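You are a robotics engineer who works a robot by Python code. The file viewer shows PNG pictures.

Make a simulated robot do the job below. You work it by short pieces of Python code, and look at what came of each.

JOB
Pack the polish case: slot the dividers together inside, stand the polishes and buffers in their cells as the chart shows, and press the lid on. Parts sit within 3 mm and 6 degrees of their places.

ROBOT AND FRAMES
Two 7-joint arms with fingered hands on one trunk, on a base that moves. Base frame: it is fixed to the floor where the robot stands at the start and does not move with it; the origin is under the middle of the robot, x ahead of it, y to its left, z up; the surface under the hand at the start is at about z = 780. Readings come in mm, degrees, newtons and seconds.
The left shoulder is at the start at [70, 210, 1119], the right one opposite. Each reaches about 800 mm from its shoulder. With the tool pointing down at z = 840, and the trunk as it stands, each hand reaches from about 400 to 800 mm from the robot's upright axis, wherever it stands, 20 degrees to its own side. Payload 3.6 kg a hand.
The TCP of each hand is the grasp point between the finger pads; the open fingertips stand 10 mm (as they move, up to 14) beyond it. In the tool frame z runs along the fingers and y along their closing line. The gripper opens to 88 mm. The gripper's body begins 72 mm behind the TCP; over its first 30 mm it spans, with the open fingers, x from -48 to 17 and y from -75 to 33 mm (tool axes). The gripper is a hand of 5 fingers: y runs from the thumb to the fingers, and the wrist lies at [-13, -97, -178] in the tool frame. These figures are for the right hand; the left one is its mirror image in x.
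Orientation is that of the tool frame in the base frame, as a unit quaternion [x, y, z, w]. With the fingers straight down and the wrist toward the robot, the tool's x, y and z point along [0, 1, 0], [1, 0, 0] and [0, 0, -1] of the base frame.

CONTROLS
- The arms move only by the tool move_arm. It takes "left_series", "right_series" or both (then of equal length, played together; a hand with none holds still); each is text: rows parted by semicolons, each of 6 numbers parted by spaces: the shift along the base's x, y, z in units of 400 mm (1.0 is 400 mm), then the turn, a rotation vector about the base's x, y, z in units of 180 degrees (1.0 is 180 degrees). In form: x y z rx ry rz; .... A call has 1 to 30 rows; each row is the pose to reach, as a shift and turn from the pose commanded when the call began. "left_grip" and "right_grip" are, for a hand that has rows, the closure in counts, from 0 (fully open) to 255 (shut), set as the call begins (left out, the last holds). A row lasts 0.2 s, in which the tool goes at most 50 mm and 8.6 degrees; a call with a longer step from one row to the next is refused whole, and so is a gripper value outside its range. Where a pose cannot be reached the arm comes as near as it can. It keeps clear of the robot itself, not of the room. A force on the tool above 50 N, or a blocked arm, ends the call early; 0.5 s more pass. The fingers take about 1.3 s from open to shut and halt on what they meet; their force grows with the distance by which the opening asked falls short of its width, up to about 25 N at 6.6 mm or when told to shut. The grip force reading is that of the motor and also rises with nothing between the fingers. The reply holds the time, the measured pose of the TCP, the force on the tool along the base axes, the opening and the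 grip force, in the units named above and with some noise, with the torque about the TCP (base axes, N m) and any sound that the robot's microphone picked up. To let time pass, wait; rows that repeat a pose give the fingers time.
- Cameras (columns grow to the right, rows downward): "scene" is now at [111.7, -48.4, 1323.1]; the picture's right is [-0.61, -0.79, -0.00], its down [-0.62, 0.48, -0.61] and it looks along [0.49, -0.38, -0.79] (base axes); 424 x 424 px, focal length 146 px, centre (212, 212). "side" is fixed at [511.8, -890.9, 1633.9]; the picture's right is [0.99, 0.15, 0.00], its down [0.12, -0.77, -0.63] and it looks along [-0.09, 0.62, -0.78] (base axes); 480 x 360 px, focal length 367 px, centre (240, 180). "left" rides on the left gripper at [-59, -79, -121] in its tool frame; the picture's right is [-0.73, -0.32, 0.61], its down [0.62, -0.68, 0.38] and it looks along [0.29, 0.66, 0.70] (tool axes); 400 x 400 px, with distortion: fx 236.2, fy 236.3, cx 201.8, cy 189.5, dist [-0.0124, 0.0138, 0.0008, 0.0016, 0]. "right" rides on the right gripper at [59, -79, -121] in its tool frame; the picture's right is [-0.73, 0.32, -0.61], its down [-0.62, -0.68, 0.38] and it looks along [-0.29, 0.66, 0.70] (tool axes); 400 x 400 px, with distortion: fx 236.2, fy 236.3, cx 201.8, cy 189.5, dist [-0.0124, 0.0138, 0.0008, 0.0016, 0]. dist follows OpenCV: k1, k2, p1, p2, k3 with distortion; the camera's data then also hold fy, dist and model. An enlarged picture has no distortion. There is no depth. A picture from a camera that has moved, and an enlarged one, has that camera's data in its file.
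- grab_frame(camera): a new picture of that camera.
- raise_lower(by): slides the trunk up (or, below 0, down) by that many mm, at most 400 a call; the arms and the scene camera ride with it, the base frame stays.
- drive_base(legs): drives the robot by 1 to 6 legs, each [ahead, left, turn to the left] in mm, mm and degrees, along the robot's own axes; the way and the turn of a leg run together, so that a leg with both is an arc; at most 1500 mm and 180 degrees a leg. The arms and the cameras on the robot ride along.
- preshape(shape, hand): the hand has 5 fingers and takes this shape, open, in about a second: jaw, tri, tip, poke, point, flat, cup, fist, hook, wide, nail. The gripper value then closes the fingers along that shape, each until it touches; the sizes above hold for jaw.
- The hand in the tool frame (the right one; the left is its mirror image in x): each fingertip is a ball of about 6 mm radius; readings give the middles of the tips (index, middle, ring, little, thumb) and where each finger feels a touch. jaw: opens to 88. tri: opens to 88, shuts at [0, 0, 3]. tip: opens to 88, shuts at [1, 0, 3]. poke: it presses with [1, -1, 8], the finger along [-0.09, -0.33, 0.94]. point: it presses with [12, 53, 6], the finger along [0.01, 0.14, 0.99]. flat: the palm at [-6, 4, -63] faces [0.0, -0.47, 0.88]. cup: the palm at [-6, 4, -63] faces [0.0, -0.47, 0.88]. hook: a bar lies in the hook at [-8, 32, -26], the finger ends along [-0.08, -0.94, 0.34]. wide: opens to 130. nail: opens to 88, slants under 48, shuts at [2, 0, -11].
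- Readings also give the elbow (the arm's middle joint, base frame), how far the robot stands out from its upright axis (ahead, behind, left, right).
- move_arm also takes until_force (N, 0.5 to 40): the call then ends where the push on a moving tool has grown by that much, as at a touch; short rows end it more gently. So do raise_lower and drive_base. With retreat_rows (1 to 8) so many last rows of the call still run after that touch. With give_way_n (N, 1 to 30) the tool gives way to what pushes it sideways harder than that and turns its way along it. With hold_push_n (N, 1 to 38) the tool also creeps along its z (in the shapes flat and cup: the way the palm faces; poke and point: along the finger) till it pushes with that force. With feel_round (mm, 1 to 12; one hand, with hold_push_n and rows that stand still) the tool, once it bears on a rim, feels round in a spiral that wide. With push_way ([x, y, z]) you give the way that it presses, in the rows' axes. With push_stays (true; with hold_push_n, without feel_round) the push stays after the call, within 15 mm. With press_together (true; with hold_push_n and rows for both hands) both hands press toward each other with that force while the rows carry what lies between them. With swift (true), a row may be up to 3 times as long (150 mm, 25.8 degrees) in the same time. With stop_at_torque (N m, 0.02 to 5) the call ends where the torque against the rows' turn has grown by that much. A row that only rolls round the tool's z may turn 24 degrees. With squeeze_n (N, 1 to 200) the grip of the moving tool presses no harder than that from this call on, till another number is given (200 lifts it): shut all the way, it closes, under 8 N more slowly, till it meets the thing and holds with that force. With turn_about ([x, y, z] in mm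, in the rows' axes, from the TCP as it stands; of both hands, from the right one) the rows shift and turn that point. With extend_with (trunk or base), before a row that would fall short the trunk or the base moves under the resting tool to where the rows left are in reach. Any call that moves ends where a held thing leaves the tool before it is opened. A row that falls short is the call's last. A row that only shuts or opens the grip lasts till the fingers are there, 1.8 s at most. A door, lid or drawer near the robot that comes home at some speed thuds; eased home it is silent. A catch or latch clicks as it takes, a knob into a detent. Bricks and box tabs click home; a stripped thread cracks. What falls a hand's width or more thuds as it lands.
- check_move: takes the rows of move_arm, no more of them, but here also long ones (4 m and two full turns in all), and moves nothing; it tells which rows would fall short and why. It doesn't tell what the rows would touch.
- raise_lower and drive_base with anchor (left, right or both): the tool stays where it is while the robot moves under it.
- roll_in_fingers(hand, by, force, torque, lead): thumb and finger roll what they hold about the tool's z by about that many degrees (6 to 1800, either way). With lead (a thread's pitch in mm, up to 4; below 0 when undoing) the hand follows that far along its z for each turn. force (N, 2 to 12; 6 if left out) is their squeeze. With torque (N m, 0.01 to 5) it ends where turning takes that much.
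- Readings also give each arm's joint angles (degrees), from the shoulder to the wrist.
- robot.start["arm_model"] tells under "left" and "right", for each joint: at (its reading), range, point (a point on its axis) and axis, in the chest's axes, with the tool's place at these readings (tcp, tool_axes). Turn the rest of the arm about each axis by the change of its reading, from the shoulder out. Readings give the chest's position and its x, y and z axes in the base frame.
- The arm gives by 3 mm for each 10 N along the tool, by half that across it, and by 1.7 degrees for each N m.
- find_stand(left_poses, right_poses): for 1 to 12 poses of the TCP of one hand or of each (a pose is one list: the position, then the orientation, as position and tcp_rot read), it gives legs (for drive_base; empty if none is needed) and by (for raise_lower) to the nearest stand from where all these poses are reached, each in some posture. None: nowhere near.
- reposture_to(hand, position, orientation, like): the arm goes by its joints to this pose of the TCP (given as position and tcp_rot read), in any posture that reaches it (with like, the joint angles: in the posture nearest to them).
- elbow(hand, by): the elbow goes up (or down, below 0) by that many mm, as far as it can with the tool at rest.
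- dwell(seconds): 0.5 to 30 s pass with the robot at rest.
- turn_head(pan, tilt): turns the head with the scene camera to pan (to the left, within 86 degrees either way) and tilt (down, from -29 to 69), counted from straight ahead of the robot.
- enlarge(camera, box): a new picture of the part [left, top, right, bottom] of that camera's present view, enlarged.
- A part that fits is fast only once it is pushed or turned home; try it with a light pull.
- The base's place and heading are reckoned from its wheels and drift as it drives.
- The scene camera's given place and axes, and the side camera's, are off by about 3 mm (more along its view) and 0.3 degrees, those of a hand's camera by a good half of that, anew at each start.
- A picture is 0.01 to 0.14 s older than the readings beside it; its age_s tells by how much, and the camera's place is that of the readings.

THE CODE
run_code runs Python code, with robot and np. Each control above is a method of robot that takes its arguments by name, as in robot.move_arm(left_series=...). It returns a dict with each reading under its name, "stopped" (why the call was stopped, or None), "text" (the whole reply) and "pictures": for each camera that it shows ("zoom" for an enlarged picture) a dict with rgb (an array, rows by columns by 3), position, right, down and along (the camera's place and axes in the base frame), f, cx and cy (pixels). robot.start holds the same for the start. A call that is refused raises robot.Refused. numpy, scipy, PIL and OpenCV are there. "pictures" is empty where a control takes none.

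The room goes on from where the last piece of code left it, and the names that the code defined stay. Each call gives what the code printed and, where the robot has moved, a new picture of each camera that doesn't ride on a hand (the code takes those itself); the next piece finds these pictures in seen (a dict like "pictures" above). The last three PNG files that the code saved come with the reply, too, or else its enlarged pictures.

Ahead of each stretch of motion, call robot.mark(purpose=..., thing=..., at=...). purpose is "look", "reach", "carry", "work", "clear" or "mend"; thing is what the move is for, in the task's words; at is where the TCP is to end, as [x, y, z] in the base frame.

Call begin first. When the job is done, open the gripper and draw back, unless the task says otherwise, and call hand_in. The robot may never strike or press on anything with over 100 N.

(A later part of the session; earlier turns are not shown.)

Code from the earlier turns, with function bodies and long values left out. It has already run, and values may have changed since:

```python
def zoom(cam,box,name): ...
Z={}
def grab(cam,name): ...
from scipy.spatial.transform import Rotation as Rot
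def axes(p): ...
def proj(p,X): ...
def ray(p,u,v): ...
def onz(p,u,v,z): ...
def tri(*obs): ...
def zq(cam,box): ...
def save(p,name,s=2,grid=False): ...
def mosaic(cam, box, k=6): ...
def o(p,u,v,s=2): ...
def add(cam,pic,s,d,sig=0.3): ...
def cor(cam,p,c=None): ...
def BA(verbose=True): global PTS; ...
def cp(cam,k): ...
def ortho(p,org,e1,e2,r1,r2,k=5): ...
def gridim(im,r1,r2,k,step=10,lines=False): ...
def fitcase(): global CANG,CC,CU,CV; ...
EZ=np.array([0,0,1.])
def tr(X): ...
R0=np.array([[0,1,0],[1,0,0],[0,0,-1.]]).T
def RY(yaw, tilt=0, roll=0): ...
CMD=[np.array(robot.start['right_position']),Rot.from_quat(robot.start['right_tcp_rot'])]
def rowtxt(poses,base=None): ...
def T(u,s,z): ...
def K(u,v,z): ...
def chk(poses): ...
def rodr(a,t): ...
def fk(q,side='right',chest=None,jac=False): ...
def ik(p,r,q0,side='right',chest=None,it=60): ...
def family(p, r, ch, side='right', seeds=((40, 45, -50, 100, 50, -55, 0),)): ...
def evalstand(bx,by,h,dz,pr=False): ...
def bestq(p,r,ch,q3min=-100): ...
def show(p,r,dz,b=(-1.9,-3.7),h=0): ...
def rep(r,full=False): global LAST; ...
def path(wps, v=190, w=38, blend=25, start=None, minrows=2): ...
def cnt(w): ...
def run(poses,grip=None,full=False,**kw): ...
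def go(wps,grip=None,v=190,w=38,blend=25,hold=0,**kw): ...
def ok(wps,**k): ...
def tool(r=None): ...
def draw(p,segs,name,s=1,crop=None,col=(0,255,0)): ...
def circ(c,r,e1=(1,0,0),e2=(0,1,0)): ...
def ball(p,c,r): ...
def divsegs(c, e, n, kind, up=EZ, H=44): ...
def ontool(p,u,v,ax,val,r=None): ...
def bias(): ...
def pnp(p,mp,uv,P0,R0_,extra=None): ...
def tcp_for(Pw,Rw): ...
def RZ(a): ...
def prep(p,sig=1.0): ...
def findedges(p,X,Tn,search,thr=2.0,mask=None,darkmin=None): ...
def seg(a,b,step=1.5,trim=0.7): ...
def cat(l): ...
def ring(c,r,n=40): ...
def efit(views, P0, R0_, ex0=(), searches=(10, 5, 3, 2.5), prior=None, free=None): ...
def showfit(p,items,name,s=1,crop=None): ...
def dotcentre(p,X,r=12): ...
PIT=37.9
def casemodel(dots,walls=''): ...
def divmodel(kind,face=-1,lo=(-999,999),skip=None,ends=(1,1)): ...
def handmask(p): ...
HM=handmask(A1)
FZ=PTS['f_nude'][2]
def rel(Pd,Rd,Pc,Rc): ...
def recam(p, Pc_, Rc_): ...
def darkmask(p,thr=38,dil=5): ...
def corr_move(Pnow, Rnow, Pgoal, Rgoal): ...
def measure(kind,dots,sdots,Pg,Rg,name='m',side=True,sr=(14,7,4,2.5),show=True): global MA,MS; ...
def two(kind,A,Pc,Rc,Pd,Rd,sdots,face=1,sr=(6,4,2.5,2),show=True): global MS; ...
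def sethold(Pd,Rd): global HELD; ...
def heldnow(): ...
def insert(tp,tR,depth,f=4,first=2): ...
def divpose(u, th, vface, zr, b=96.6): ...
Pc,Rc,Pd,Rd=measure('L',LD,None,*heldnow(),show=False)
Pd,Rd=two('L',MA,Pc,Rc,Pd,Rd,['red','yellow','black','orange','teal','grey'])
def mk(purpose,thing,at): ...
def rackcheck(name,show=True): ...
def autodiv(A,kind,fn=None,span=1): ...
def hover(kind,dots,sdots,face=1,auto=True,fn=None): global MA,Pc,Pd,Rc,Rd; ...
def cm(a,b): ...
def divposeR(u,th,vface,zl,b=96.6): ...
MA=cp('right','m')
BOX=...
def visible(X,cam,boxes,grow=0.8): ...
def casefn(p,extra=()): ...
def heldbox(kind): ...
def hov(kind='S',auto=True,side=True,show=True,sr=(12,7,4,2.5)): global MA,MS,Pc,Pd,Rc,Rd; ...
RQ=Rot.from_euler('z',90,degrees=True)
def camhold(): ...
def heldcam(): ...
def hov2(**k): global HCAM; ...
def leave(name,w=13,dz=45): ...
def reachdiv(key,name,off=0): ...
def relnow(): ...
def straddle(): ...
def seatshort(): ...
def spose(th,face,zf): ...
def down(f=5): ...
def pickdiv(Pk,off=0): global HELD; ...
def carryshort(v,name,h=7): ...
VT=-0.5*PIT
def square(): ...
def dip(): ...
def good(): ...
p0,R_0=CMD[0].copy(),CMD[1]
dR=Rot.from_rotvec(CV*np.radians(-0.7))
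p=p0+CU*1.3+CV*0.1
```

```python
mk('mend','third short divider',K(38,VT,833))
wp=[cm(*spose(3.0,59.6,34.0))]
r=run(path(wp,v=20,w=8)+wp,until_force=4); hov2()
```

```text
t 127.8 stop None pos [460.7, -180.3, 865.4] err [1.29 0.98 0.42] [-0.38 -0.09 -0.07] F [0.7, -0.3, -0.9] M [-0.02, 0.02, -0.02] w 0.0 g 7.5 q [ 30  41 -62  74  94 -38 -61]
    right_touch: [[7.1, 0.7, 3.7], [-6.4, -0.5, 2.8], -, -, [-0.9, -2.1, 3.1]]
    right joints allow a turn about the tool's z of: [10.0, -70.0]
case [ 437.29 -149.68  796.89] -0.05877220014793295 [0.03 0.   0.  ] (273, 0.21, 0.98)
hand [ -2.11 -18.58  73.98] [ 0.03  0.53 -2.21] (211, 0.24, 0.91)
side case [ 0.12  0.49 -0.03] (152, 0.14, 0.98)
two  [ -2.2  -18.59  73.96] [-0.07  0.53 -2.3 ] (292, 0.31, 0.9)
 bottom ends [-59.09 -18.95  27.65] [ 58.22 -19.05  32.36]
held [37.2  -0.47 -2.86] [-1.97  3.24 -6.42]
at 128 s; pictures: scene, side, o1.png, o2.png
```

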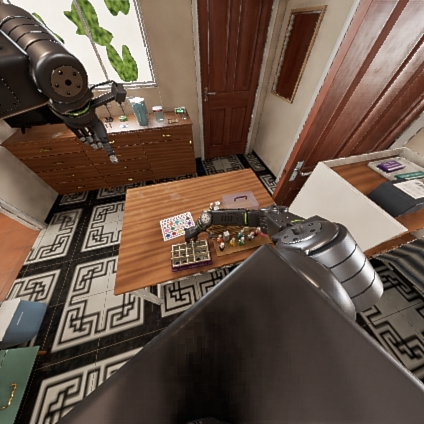

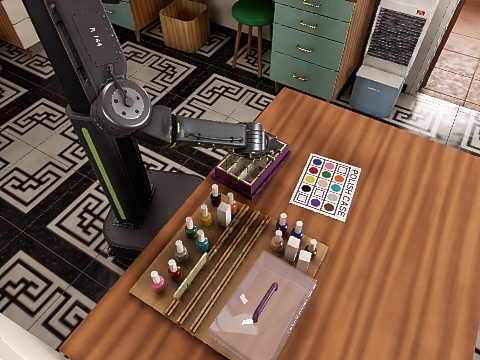

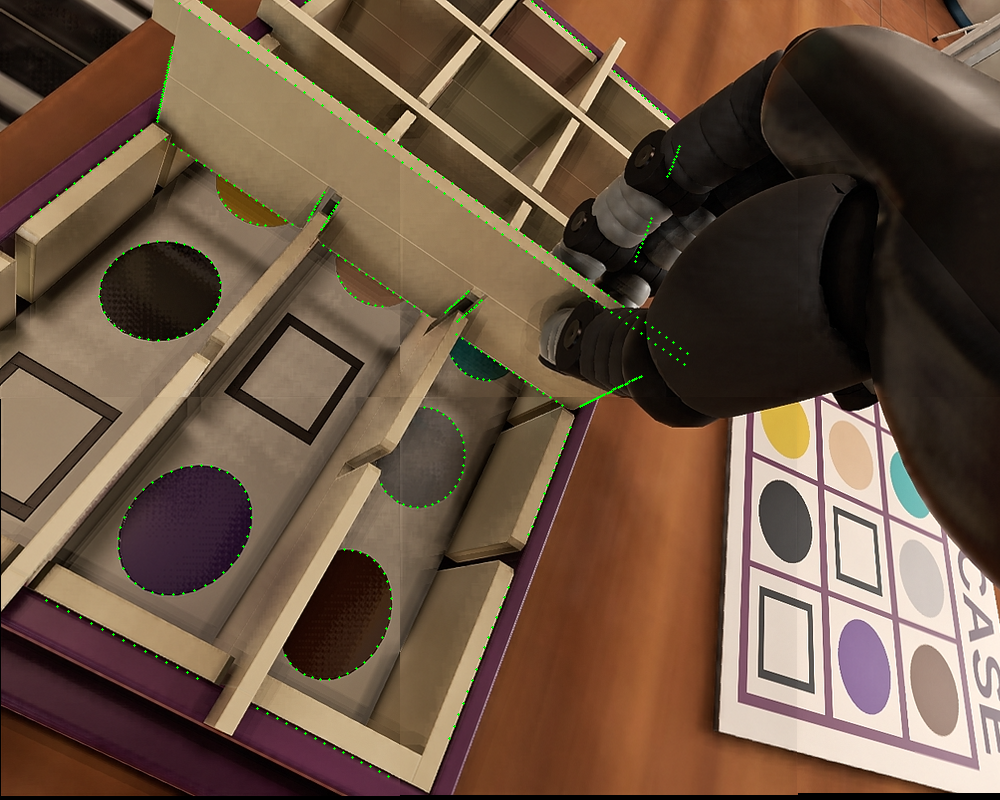

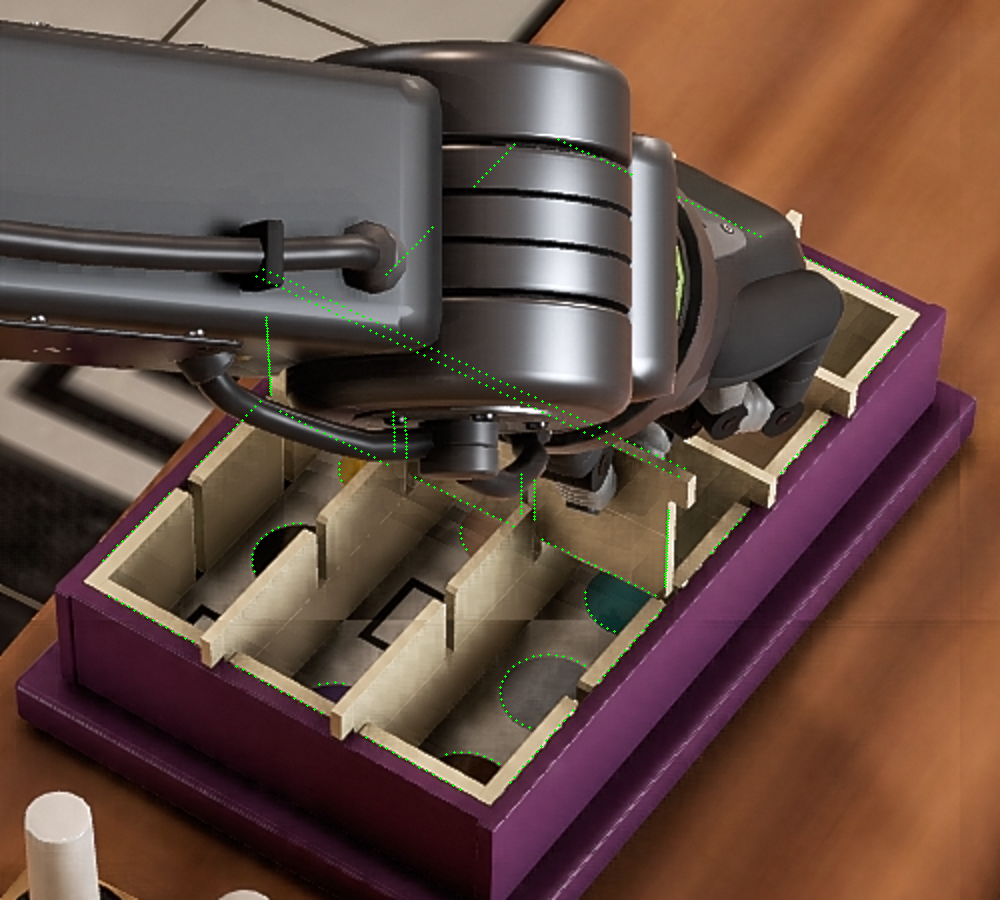

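```python
mk('carry','third short divider',K(38,VT,833))
def finish():
    wp=[cm(*spose(1.6,59.4,30.5)),cm(*spose(0.6,59.1,27.5)),cm([0,VT,44+23],RQ)]
    t1=(wp[-1][0]-EZ*23.4,wp[-1][1])
    r=run(wp+path([t1],v=24,start=wp[-1]),until_force=5)
    Z['ms']=mosaic('side',[210,110,300,205]); AS=cp('side','ms')
    draw(AS,divsegs(K(0,VT,FZ+44),CU,CV,'S'),'o2',2,(0,50,500,500))
    Z['m']=mosaic('right',[0,100,266,366],k=3); save(Z['m'],'o1',1)
    return r
r=finish()
```

```text
t 130.3 stop None pos [462.1, -182.6, 831.2] err [ 1.07 -0.21 -1.96] [ 0.13 -0.25  0.22] F [0.0, 0.2, 1.1] M [0.01, -0.05, 0.03] w 0.0 g 7.9 q [ 29  35 -59  61 101 -42 -73]
    right_touch: [[7.3, 1.6, 3.6], [-6.6, 0.1, 2.5], -, -, [-1.6, -1.9, 3.7]]
    right joints allow a turn about the tool's z of: [20.0, -40.0]
at 130 s; pictures: scene, side, o2.png, o1.png
```

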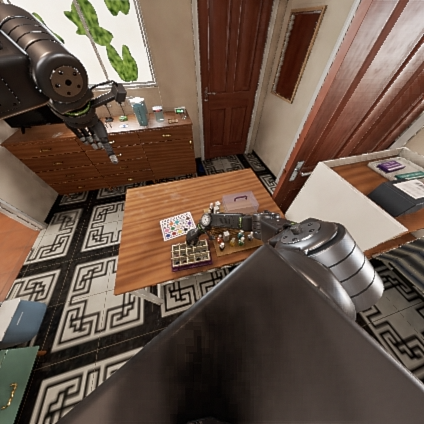

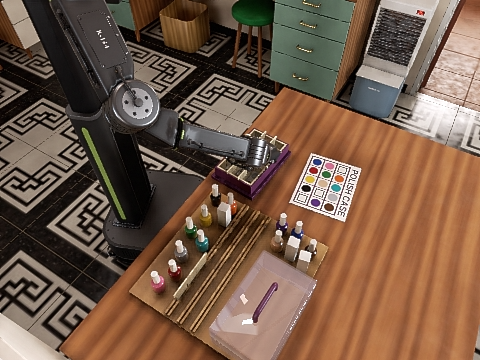

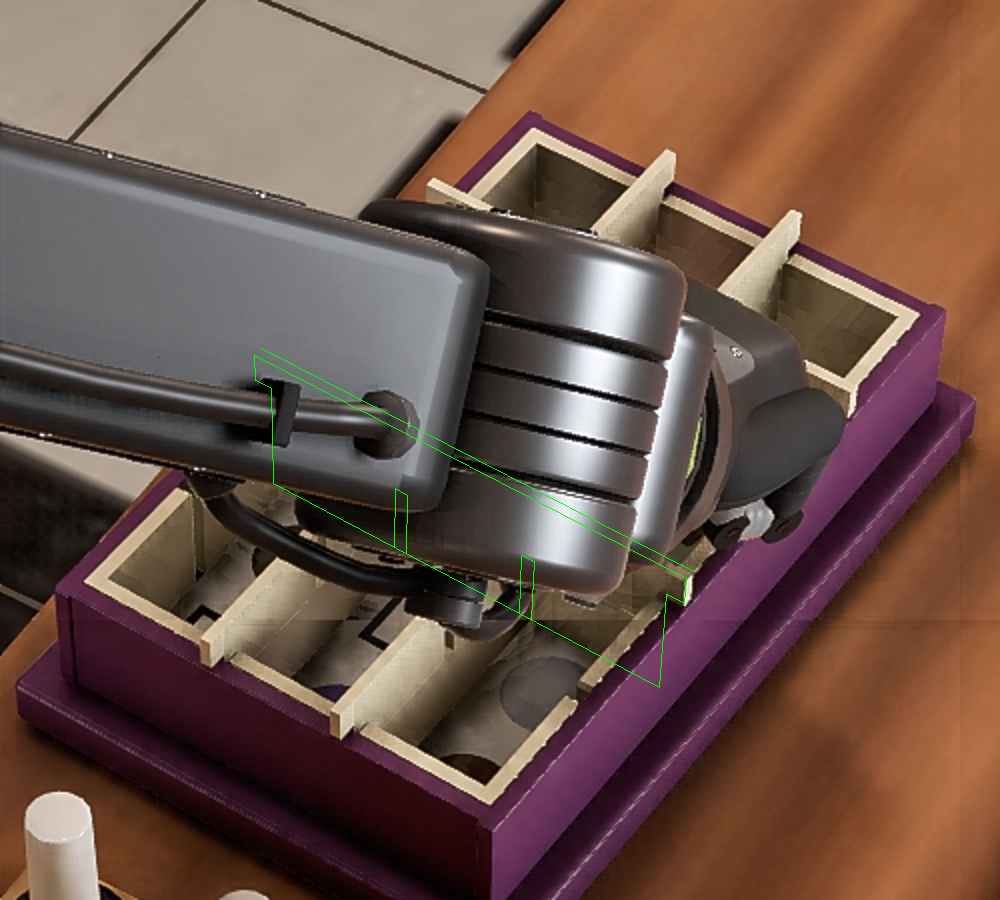

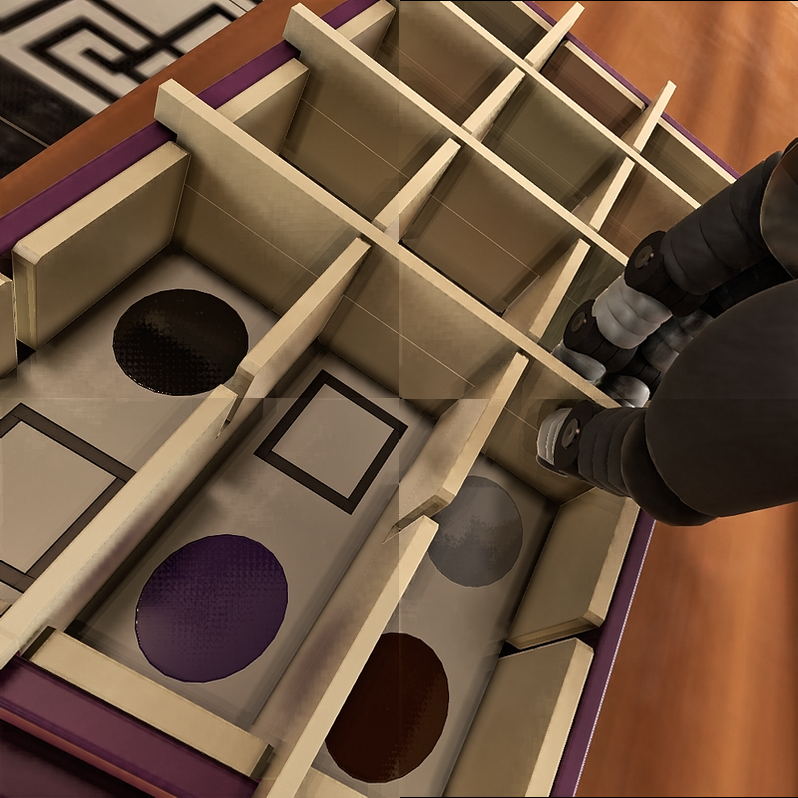

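```python
BOX.append(((-63.7,VT-1.5,0),(63.7,VT+1.5,44)))
CMD[0]=CMD[0]+np.array([0.5,0,-1.0])
leave('third short divider')
Pk=reachdiv('S2','fourth short divider',38)
```

```text
t 132.5 stop None pos [460.6, -183.3, 876.4] err [-0.93 -0.91 -0.76] [-0.22 -0.17  0.01] F [0.3, -1.1, 1.1] M [-0.01, 0.01, -0.02] w 13.0 g 0.0 q [ 32  42 -63  74  98 -40 -62]
    right joints allow a turn about the tool's z of: [10.0, -60.0]
18 every row is in reach
t 136.5 stop None pos [327.4, -581.1, 872.2] err [0.5  0.55 0.2 ] [-0.06  0.1  -0.02] F [-0.1, -0.7, -0.1] M [-0.03, 0.03, -0.01] w 13.0 g 0.0 q [-25  68 -17  76  30 -11  56]
    right joints allow a turn about the tool's z of: [80.0, -10.0]
S2 at [-35.86 249.11 834.52] -0.09884129339647911 (162, 0.13, 0.99) from tcp [ -0.51 -38.59 -37.68]
at 137 s; pictures: scene, side, o1.png
```

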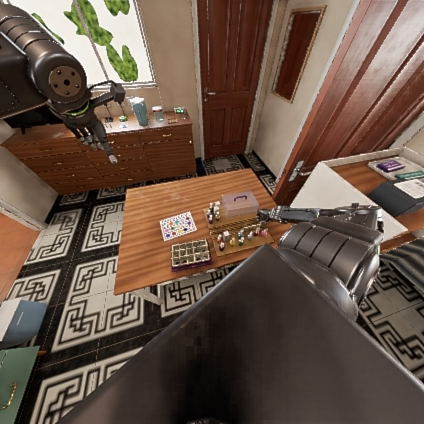

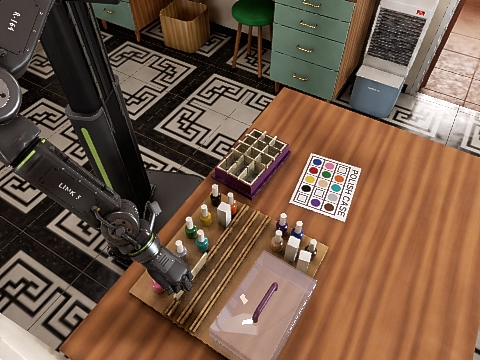

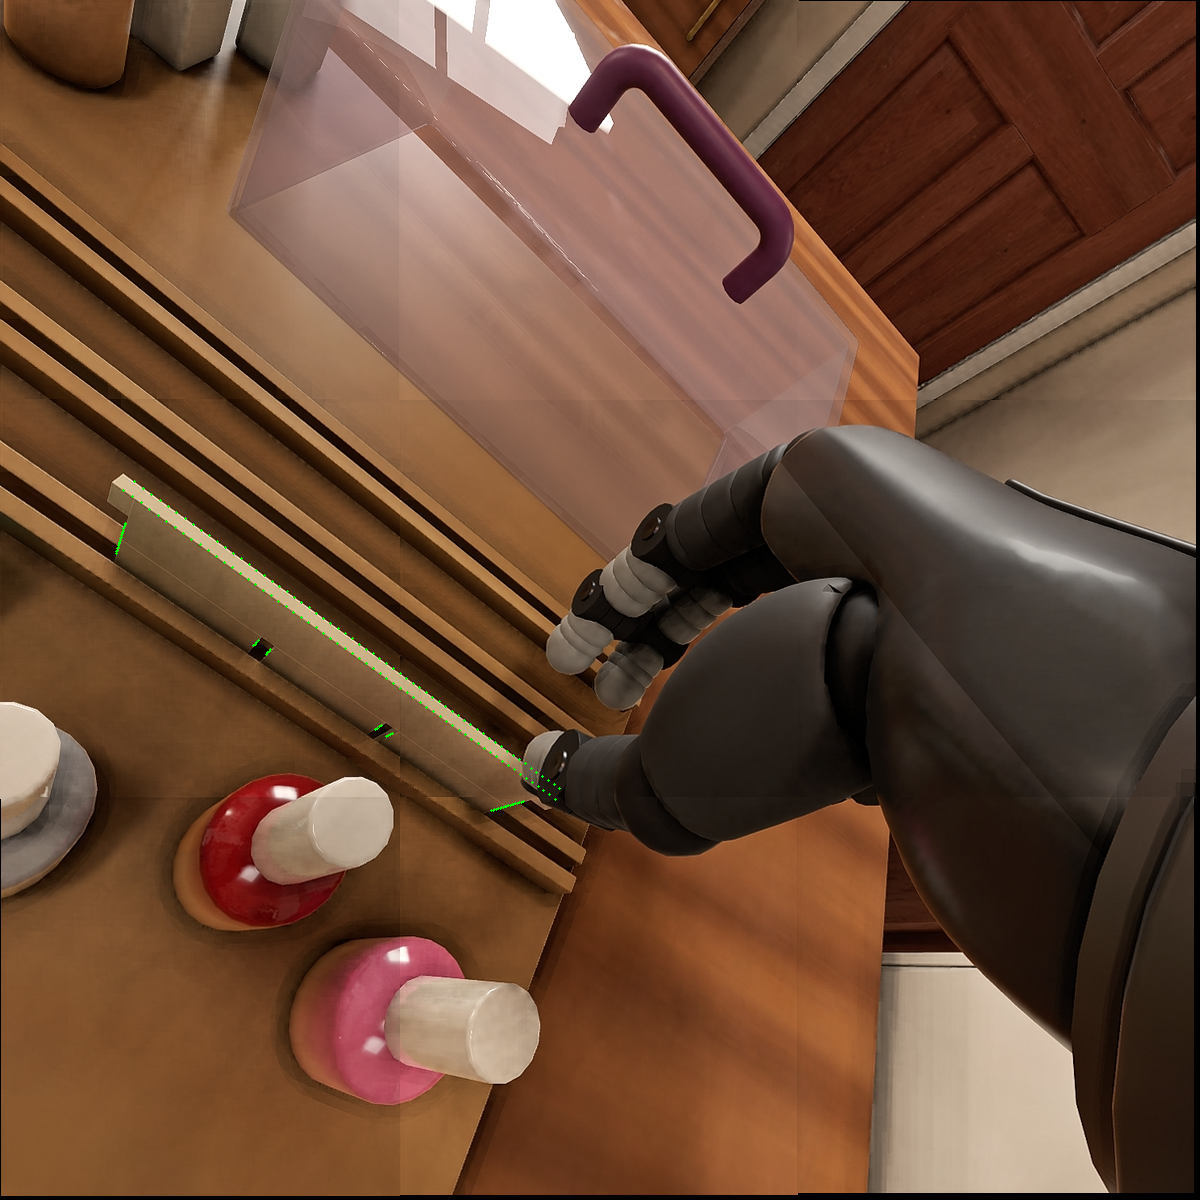

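```python
HN=(np.array([-0.5,0.5,-8.2]),Rot.from_matrix(R0).inv()*Rot.from_euler('ZYX',[-2.5,3.2,-1.3],degrees=True))
pickdiv(T(-35.8,249.6,835),38)
VT=-1.5*PIT
carryshort(VT,'fourth short divider',10)
hov(); HCAM=camhold()
```

```text
t 137.7 stop None pos [330.7, -580.6, 825.8] err [ 3.03  0.51 -0.9 ] [-0.22  0.13 -0.02] F [0.4, -0.1, 0.0] M [-0.02, 0.01, 0.01] w 13.0 g 0.1 q [-12  62 -30  63  32  -6  50]
    right joints allow a turn about the tool's z of: [130.0, 0.0]
t 139.1 stop None pos [330.4, -580.2, 825.7] err [ 2.73  0.91 -1.  ] [-0.22  0.13 -0.02] F [-1.6, 1.0, 0.1] M [0.01, 0.01, -0.01] w 0.0 g 8.0 q [-12  61 -30  63  32  -6  50]
    right_mean force: [-0.1, 0.23, 0.18]
    right_touch: [[8.1, 1.2, 2.9], [-8.0, 1.0, 2.0], -, -, [-0.3, -1.6, 3.2]]
    right joints allow a turn about the tool's z of: [130.0, 0.0]
[-32.93 285.71 825.7 ] [[8.0, 5.0, 2.6], [-7.2, 6.1, 3.4], [-20.9, -6.8, -49.7], [-30.2, -5.8, -54.2], [-0.2, -6.4, 3.3]]
19 every row is in reach
t 144.1 stop None pos [445.7, -218.2, 888.7] err [0.91 0.65 1.59] [-0.1   0.03  0.1 ] F [-0.8, -0.3, 0.0] M [-0.02, 0.02, -0.01] w 0.0 g 8.0 q [ 29  50 -63  82  96 -36 -62]
    right_mean force: [0.19, -0.47, -0.7]
    right_touch: [[8.4, 1.7, 3.4], [-8.2, 1.5, 3.0], -, -, [0.1, -2.8, 2.6]]
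    right joints allow a turn about the tool's z of: [10.0, -140.0]
[[7.7, 4.8, 3.5], [-7.2, 6.1, 3.4], [-20.9, -3.7, -55.2], [-30.8, -4.8, -58.9], [-0.2, -6.4, 3.3]]
case [ 437.39 -148.39  796.77] -0.05031240020727163 [-0.06  0.02 -0.  ] (231, 0.15, 0.87)
hand [  2.45 -60.85 100.09] [ 5.56  2.83 -2.53] (182, 0.27, 0.81)
side case [ 0.14  0.5  -0.01] (167, 0.12, 0.99)
two  [  2.7  -60.46  99.51] [ 5.78  2.95 -2.14] (243, 0.38, 0.84)
 bottom ends [-53.79 -68.57  53.41] [ 62.91 -56.52  57.79]
held [36.35  0.31 -6.91] [ 3.08  6.22 -3.12]
at 144 s; pictures: scene, side, o1.png, o2.png
```

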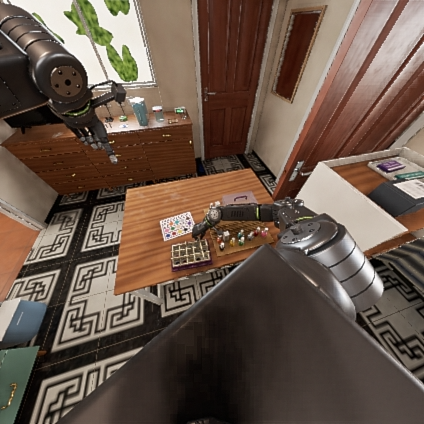

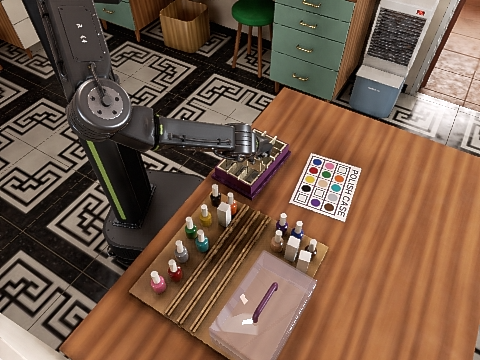

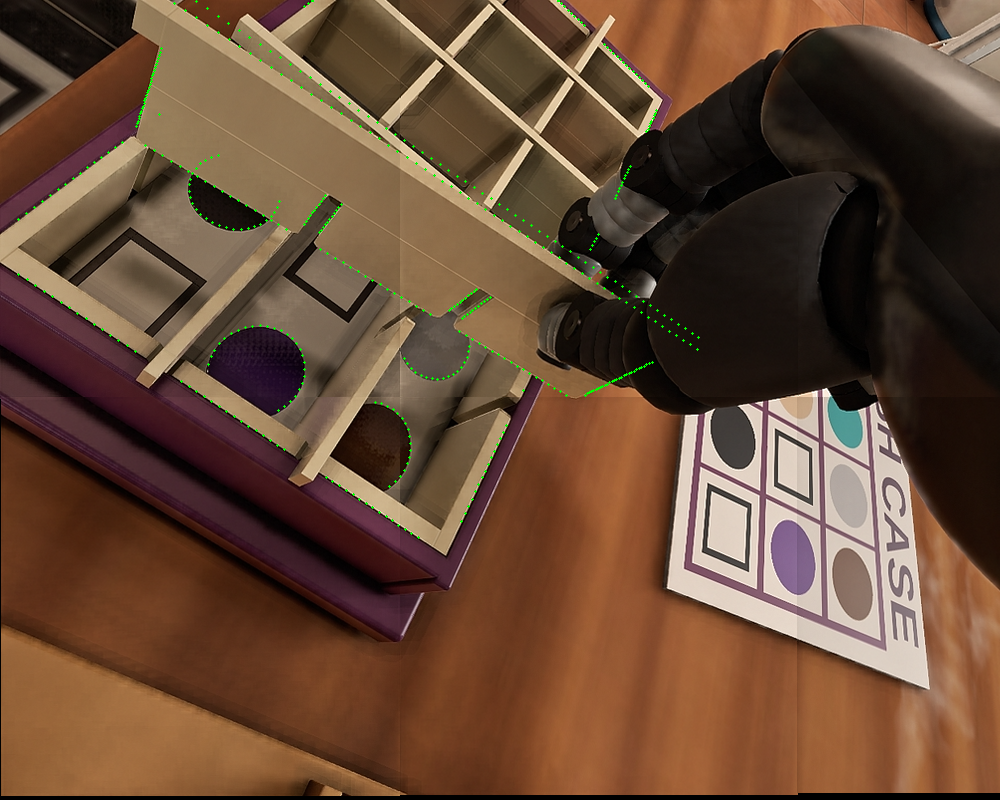

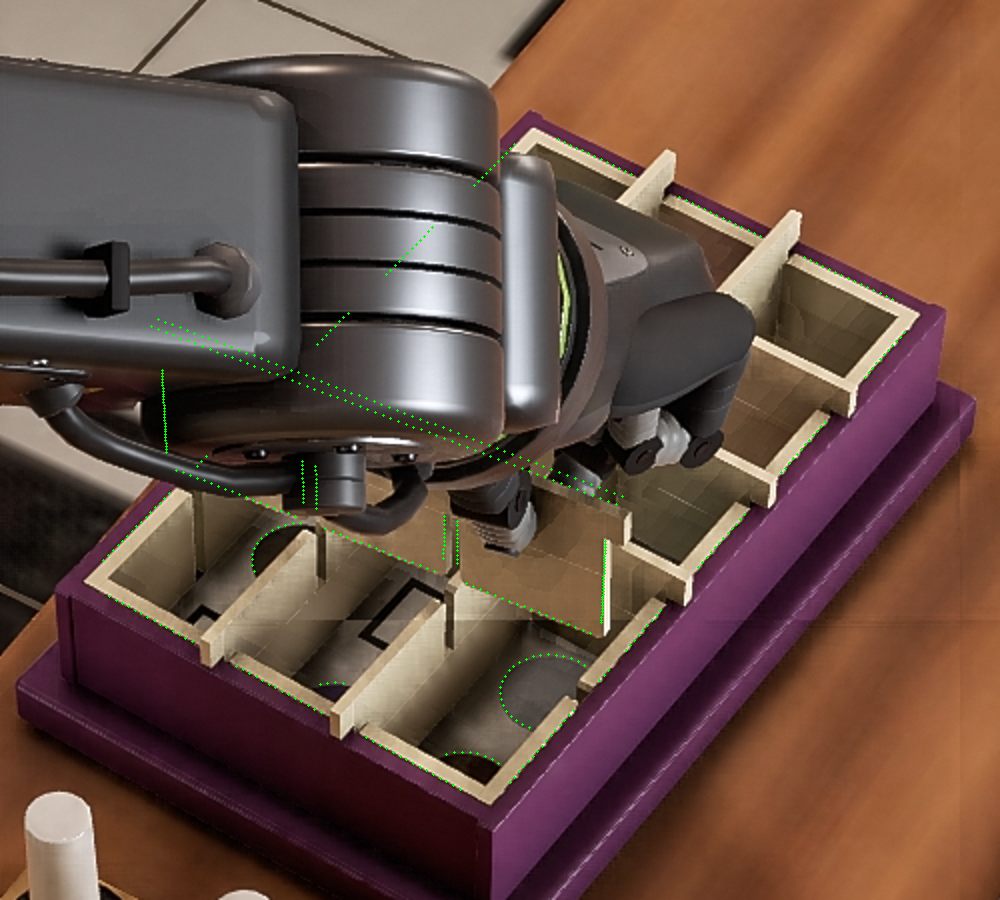

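```python
mp=[(-1.5,63.7,-9),(-1.5,58.7,-44),(-1.5,20.7,-22),(-1.5,17.1,-22),(-1.5,-17.1,-22),(-1.5,-20.7,-22),(-1.5,-58.7,-44)]
uv=[(135,431),(136,538),(329,594),(341,603),(477,688),(489,697),(578,799)]
P,R,x,e=pnp(MA,mp,uv,Pd,Rd); print(x,e.T)
best=None
for dz in (0,-1.5,-3):
  for tl in (0,-2,-4):
    Pq,Rq,x,st=efit([(MA,divmodel('S'),HM,1)],Pd+EZ*dz+(Pd-MA['position'])/np.linalg.norm(Pd-MA['position'])*1.0,Rd*Rot.from_euler('y',tl,degrees=True),searches=(9,6,4,2.5))
    sc=st[0]*st[2]/(0.3+st[1]); 
    if best is None or sc>best[0]: best=(sc,Pq,Rq,st)
print(best[3]); sethold(best[1],best[2]); hov(auto=False,sr=(3,2.5)); HCAM=camhold()
```

```text
[-0.98 -1.29 -1.9   3.22 -2.24 -0.36] [[-1.95  2.72 -2.24  1.11  1.37  2.77 -3.84]
 [-1.65  1.91  0.01  0.53  0.06 -0.63  0.08]]
(208, 0.18, 0.94)
held [36.3  -1.84 -5.86] [ 3.16  2.59 -3.36]
case [ 437.39 -148.37  796.77] -0.04999441939877574 [-0.06  0.02 -0.  ] (207, 0.14, 0.88)
hand [  2.83 -62.54  98.34] [ 5.8  -0.67 -2.38] (208, 0.18, 0.95)
side case [ 0.14  0.51 -0.01] (160, 0.11, 0.99)
two  [  2.98 -62.46  98.24] [ 5.94 -0.67 -2.16] (295, 0.25, 0.97)
 bottom ends [-53.78 -67.82  52.06] [ 62.92 -55.73  56.48]
held [36.14 -1.77 -5.75] [ 3.31  2.6  -3.12]
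at 144 s; pictures: o1.png, o2.png
```

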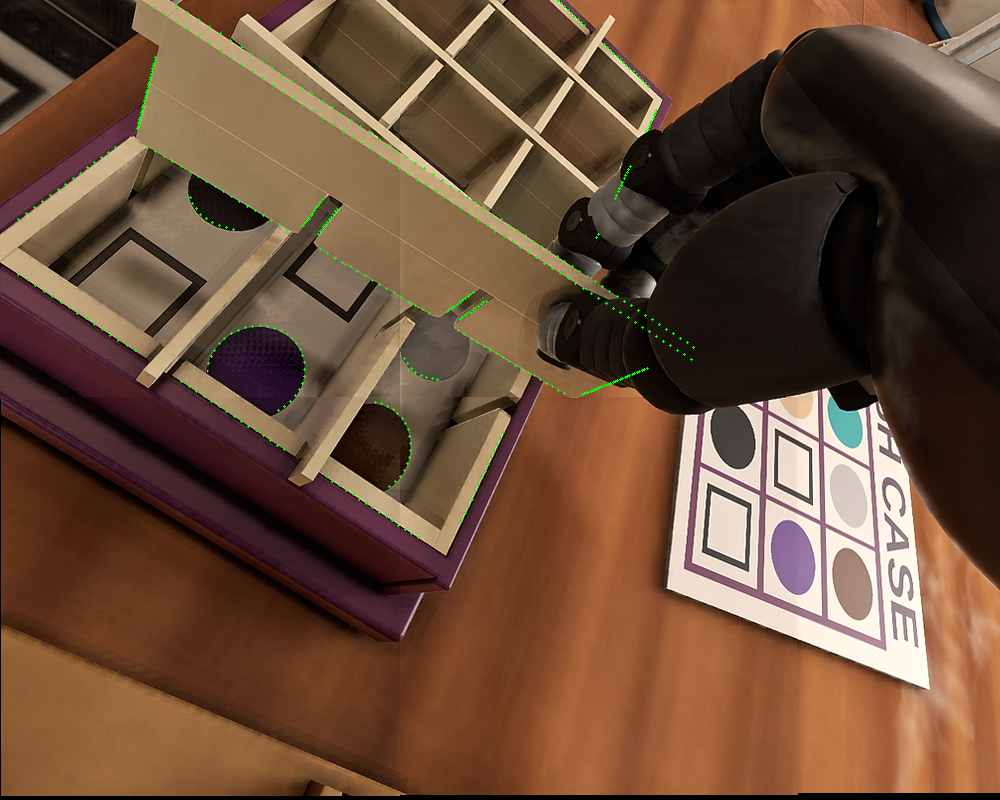

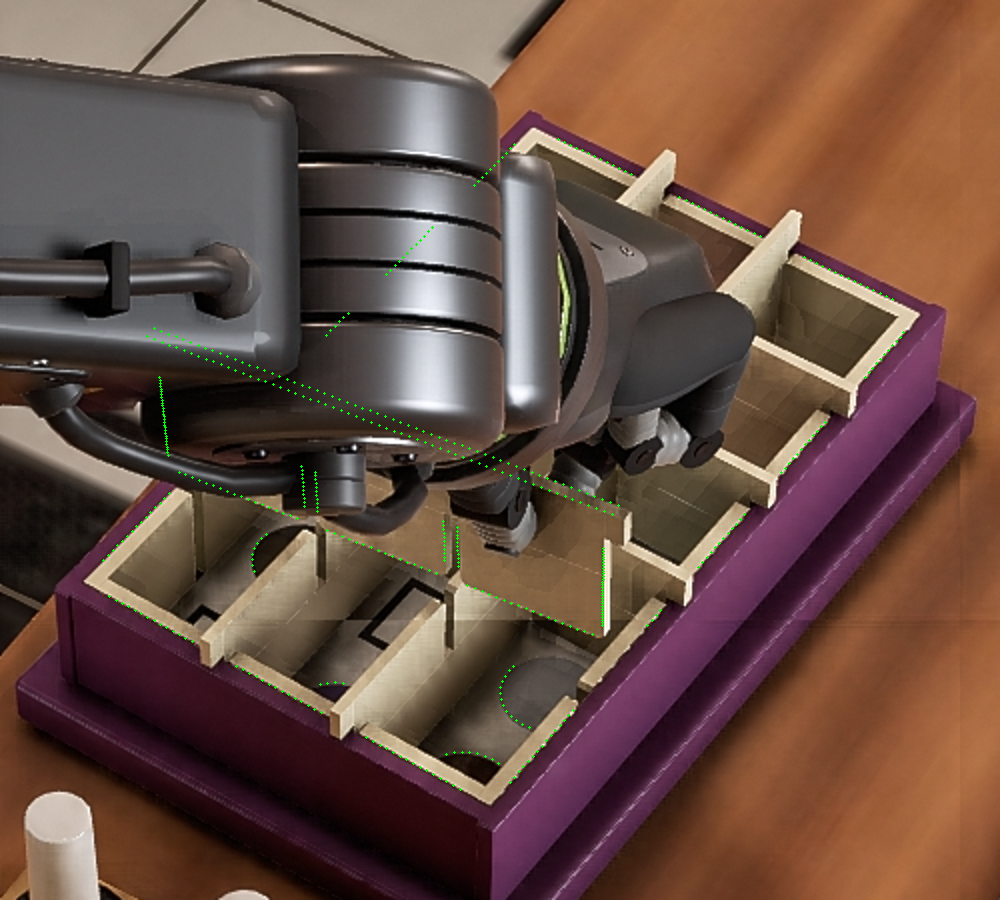

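```python
def sposeF(th,face,zn):
    a,b=divposeR(VT,th,face,zn,58.7); return RQ.apply(a),RQ*b
wp=[cm(*sposeF(3,58.0,49.6))]
r=run(path(wp,v=25,w=8)+wp); hov2()
if good():
    wp=[cm(*sposeF(3,57.9,49.2)),cm(*sposeF(3,57.9,40.6))]
    r=run(wp[:1]+path(wp[1:2],v=22,start=wp[0]),until_force=3); hov2()
```

```text
t 146.3 stop None pos [444.7, -216.7, 875.4] err [ 0.73 -0.27 -0.72] [ 0.05 -0.08 -0.  ] F [0.0, -0.3, 0.0] M [-0.03, 0.01, 0.01] w 0.0 g 7.6 q [ 30  49 -66  79  99 -35 -58]
    right_touch: [[7.8, 1.1, 3.7], [-8.0, 2.8, 3.4], -, -, [-0.2, -2.2, 3.7]]
    right joints allow a turn about the tool's z of: [10.0, -80.0]
case [ 437.79 -149.15  797.12] -0.0849200396520196 [ 0.04 -0.02  0.  ] (241, 0.17, 0.88)
hand [  0.9  -56.64  89.09] [-0.22 -0.27  2.72] (203, 0.23, 0.93)
side case [ 0.16  0.48 -0.02] (168, 0.15, 0.99)
two  [  1.09 -56.65  89.1 ] [-0.07 -0.3   2.94] (258, 0.2, 0.91)
 bottom ends [-59.8  -56.37  48.17] [ 57.45 -56.48  42.14]
held [36.43 -1.34 -6.94] [ 3.35  2.38 -3.12]
t 147.3 stop None pos [446.2, -215.4, 869.0] err [1.88 1.43 0.54] [-0.08  0.07  0.18] F [0.4, 0.5, -1.0] M [-0.01, -0.01, -0.01] w 0.0 g 8.1 q [ 30  48 -66  77  99 -35 -58]
    right_touch: [[8.4, 1.2, 3.2], [-7.8, 1.9, 2.7], -, -, [-0.1, -2.0, 2.9]]
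    right joints allow a turn about the tool's z of: [10.0, -70.0]
case [ 437.62 -148.18  796.95] -0.015403598292426442 [-0.06 -0.03 -0.01] (240, 0.13, 0.88)
hand [  1.62 -56.18  82.99] [-0.09  0.15  2.87] (207, 0.19, 0.91)
side case [ 0.15  0.49 -0.01] (161, 0.14, 0.98)
two  [  1.79 -56.18  82.98] [0.07 0.11 3.08] (267, 0.23, 0.92)
 bottom ends [-59.19 -56.34  42.21] [ 58.04 -56.2   35.89]
held [37.1  -1.75 -7.  ] [ 3.3   2.39 -3.17]
at 147 s; pictures: scene, side, o1.png, o2.png
```

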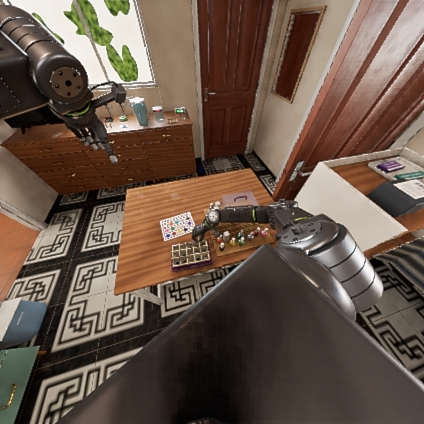

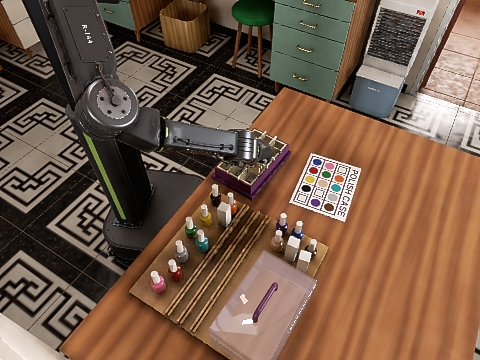

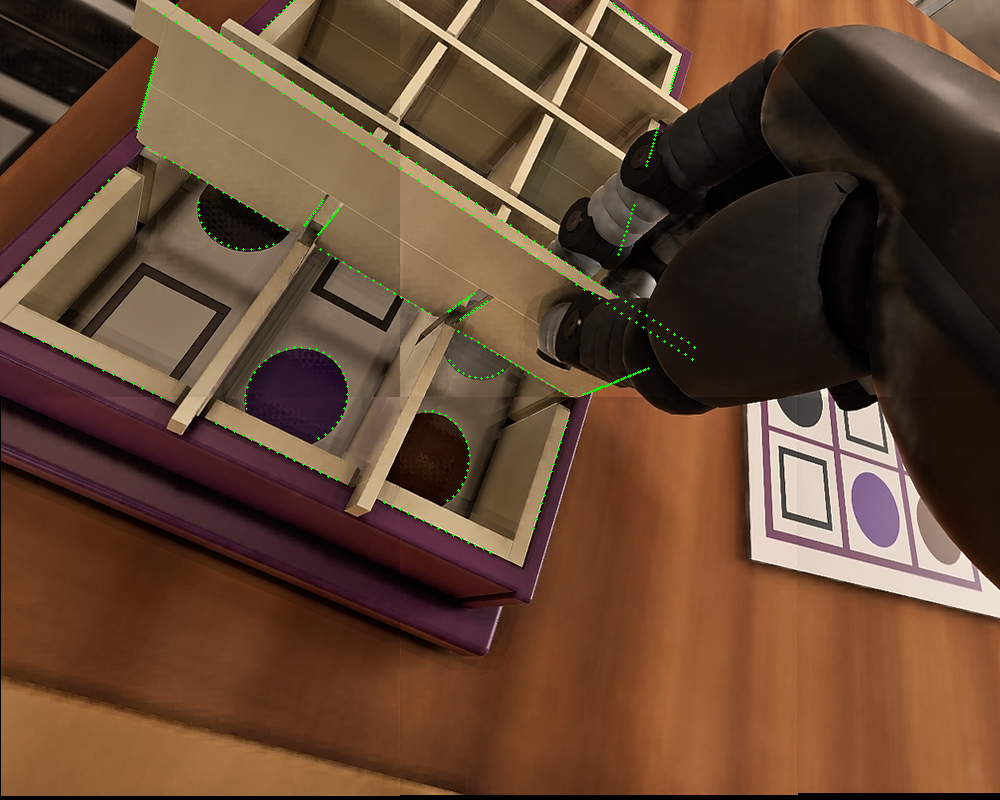

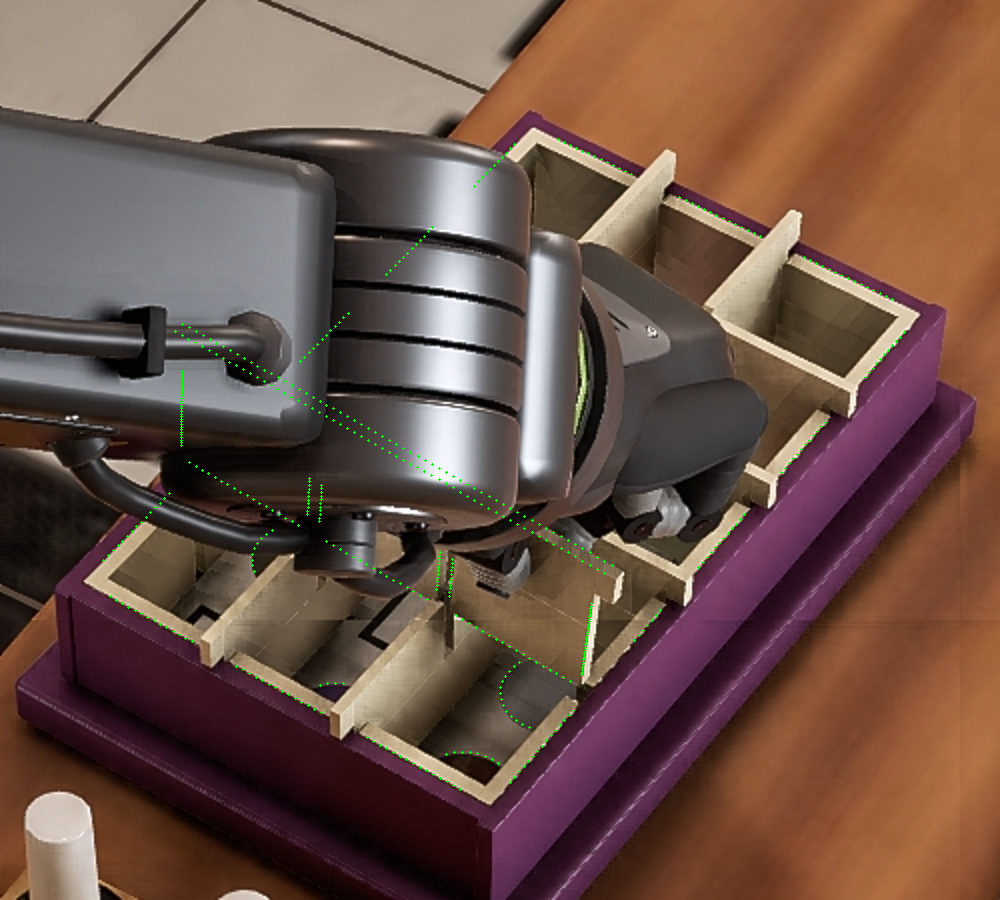

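```python
VT=-56.55
wp=[cm(*sposeF(3,57.9,39.5)),cm(*sposeF(3,58.0,36.5)),cm(*sposeF(3,59.1,34.4))]
r=run(wp,until_force=3); hov2(); VT=-1.5*PIT
```

```text
t 148.3 stop None pos [446.6, -218.0, 860.6] err [ 1.78 -0.47 -0.2 ] [-0.2  -0.03  0.24] F [0.0, 0.5, -0.7] M [-0.02, -0.02, 0.01] w 0.0 g 7.8 q [ 30  47 -65  75  99 -35 -60]
    right_touch: [[7.4, 0.8, 3.0], [-7.4, 2.6, 3.2], -, -, [-0.2, -2.1, 3.1]]
    right joints allow a turn about the tool's z of: [10.0, -70.0]
case [ 437.95 -148.64  796.83] 0.09248689693055866 [-0.19 -0.14 -0.02] (228, 0.14, 0.89)
hand [  2.39 -57.77  74.46] [ 0.63 -0.34  2.8 ] (201, 0.22, 0.89)
side case [0.15 0.5  0.01] (151, 0.14, 0.99)
two  [  2.57 -57.79  74.48] [ 0.77 -0.37  3.03] (263, 0.27, 0.93)
 bottom ends [-58.37 -58.34  33.64] [ 58.86 -56.73  27.44]
held [37.42 -1.42 -6.94] [ 4.13  2.11 -3.12]
at 148 s; pictures: scene, side, o1.png, o2.png
```

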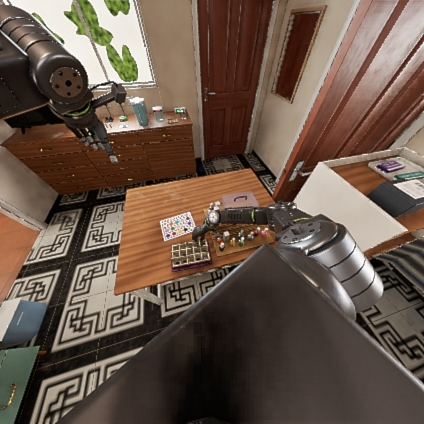

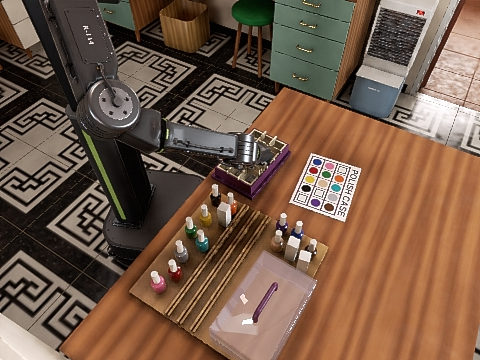

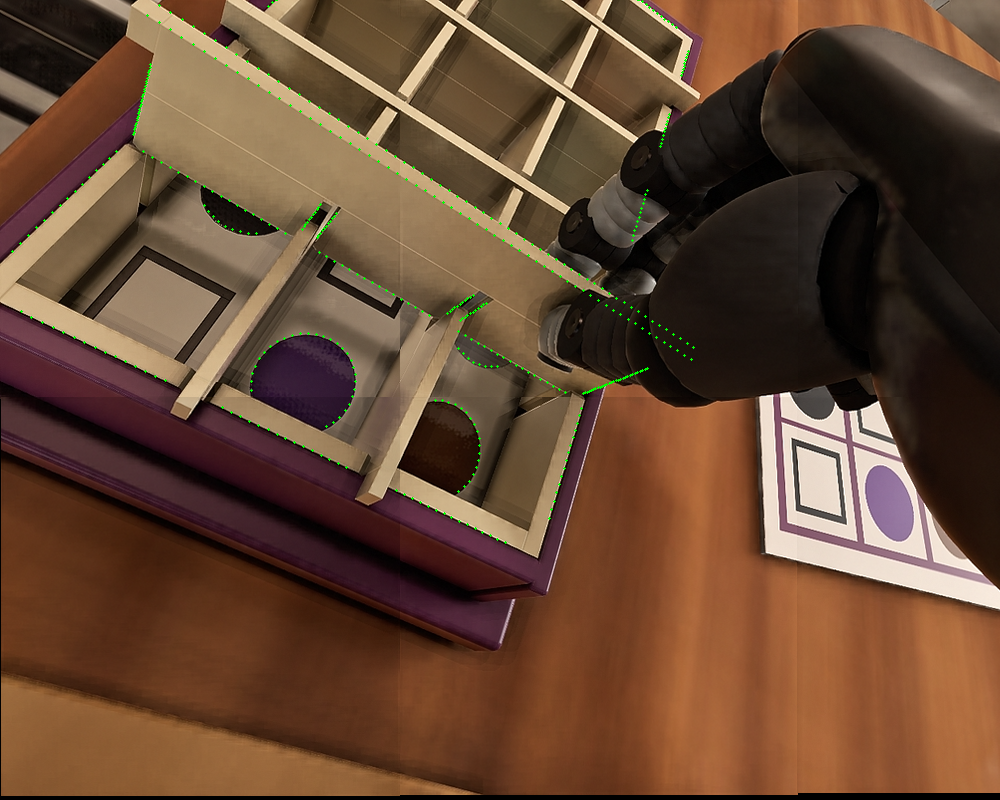

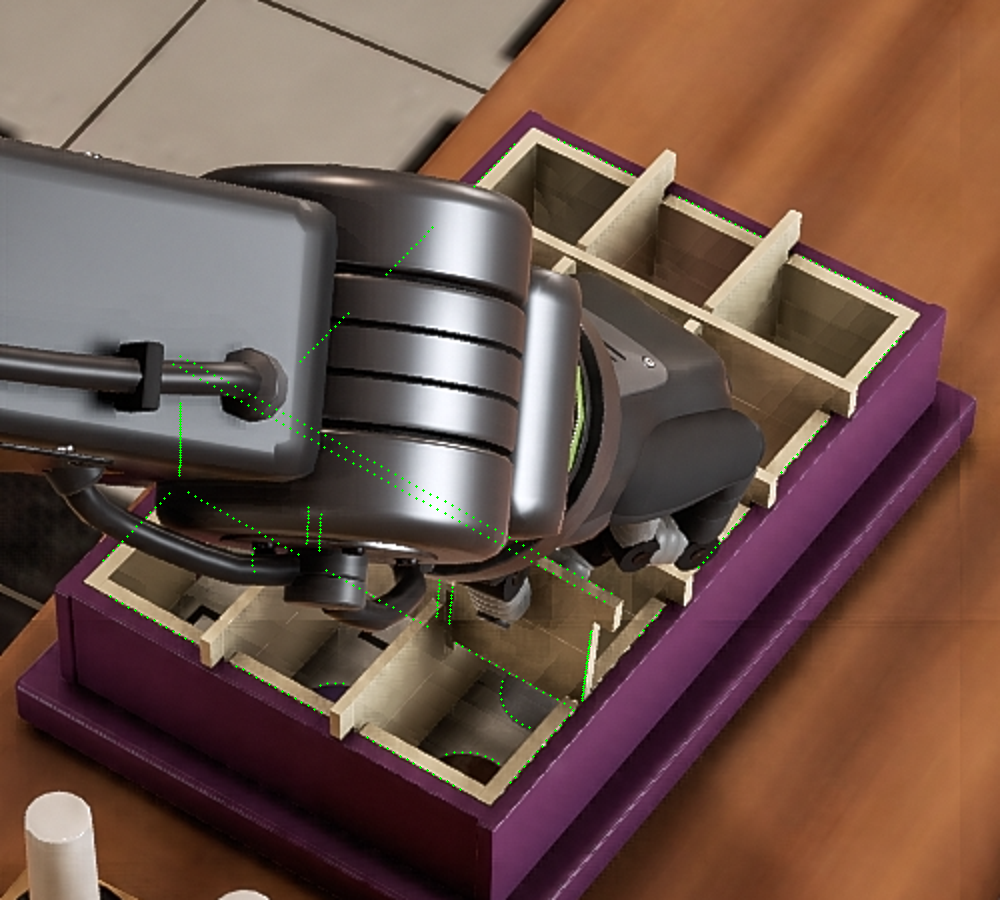

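```python
sh=CV*0.8
def cmk(th,face,zn):
    a,b=sposeF(th,face,zn); p,R=corr_move(Pd,Rd,Pc+Rc.apply(a),Rc*b); return p,R
Pr,Rr=Rc.inv().apply(Pd-Pc),Rc.inv()*Rd
def rollonly(th,face,zn):
    a,b=sposeF(th,face,zn); a[1]=Pr[1]
    e=(RQ.inv()*Rr).as_euler('ZYX',degrees=True); b=RQ*Rot.from_euler('ZYX',[e[0],e[1],th],degrees=True)
    p,R=cm(a,b); return p+sh,R
wp=[rollonly(3,59.15,34.0),rollonly(3,59.15,33.8),rollonly(2,59.2,31),rollonly(0.7,59.1,27.5)]
r=run(wp,until_force=3); hov2()
```

```text
t 149.6 stop None pos [444.9, -214.7, 857.9] err [ 0.87  1.55 -0.68] [-0.07  0.16  0.23] F [-0.1, -0.2, -0.4] M [0.01, 0.01, -0.02] w 0.0 g 7.7 q [ 29  47 -66  76  97 -32 -59]
    right_touch: [[6.8, 1.1, 4.0], [-7.6, 2.5, 2.3], -, -, [0.1, -2.3, 3.2]]
    right joints allow a turn about the tool's z of: [10.0, -90.0]
case [ 438.54 -149.22  797.1 ] 0.04126292102934588 [-0.1  -0.04 -0.01] (216, 0.11, 0.91)
hand [  0.22 -56.54  68.68] [-0.04  0.23 -0.3 ] (196, 0.26, 0.88)
side case [0.15 0.5  0.01] (153, 0.13, 1.0)
two  [  0.31 -56.47  68.58] [ 0.08  0.22 -0.13] (255, 0.29, 0.91)
 bottom ends [-58.29 -56.73  24.45] [ 59.11 -56.56  24.71]
held [35.2  -2.53 -5.5 ] [ 3.37  2.67 -4.08]
at 150 s; pictures: scene, side, o1.png, o2.png
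```

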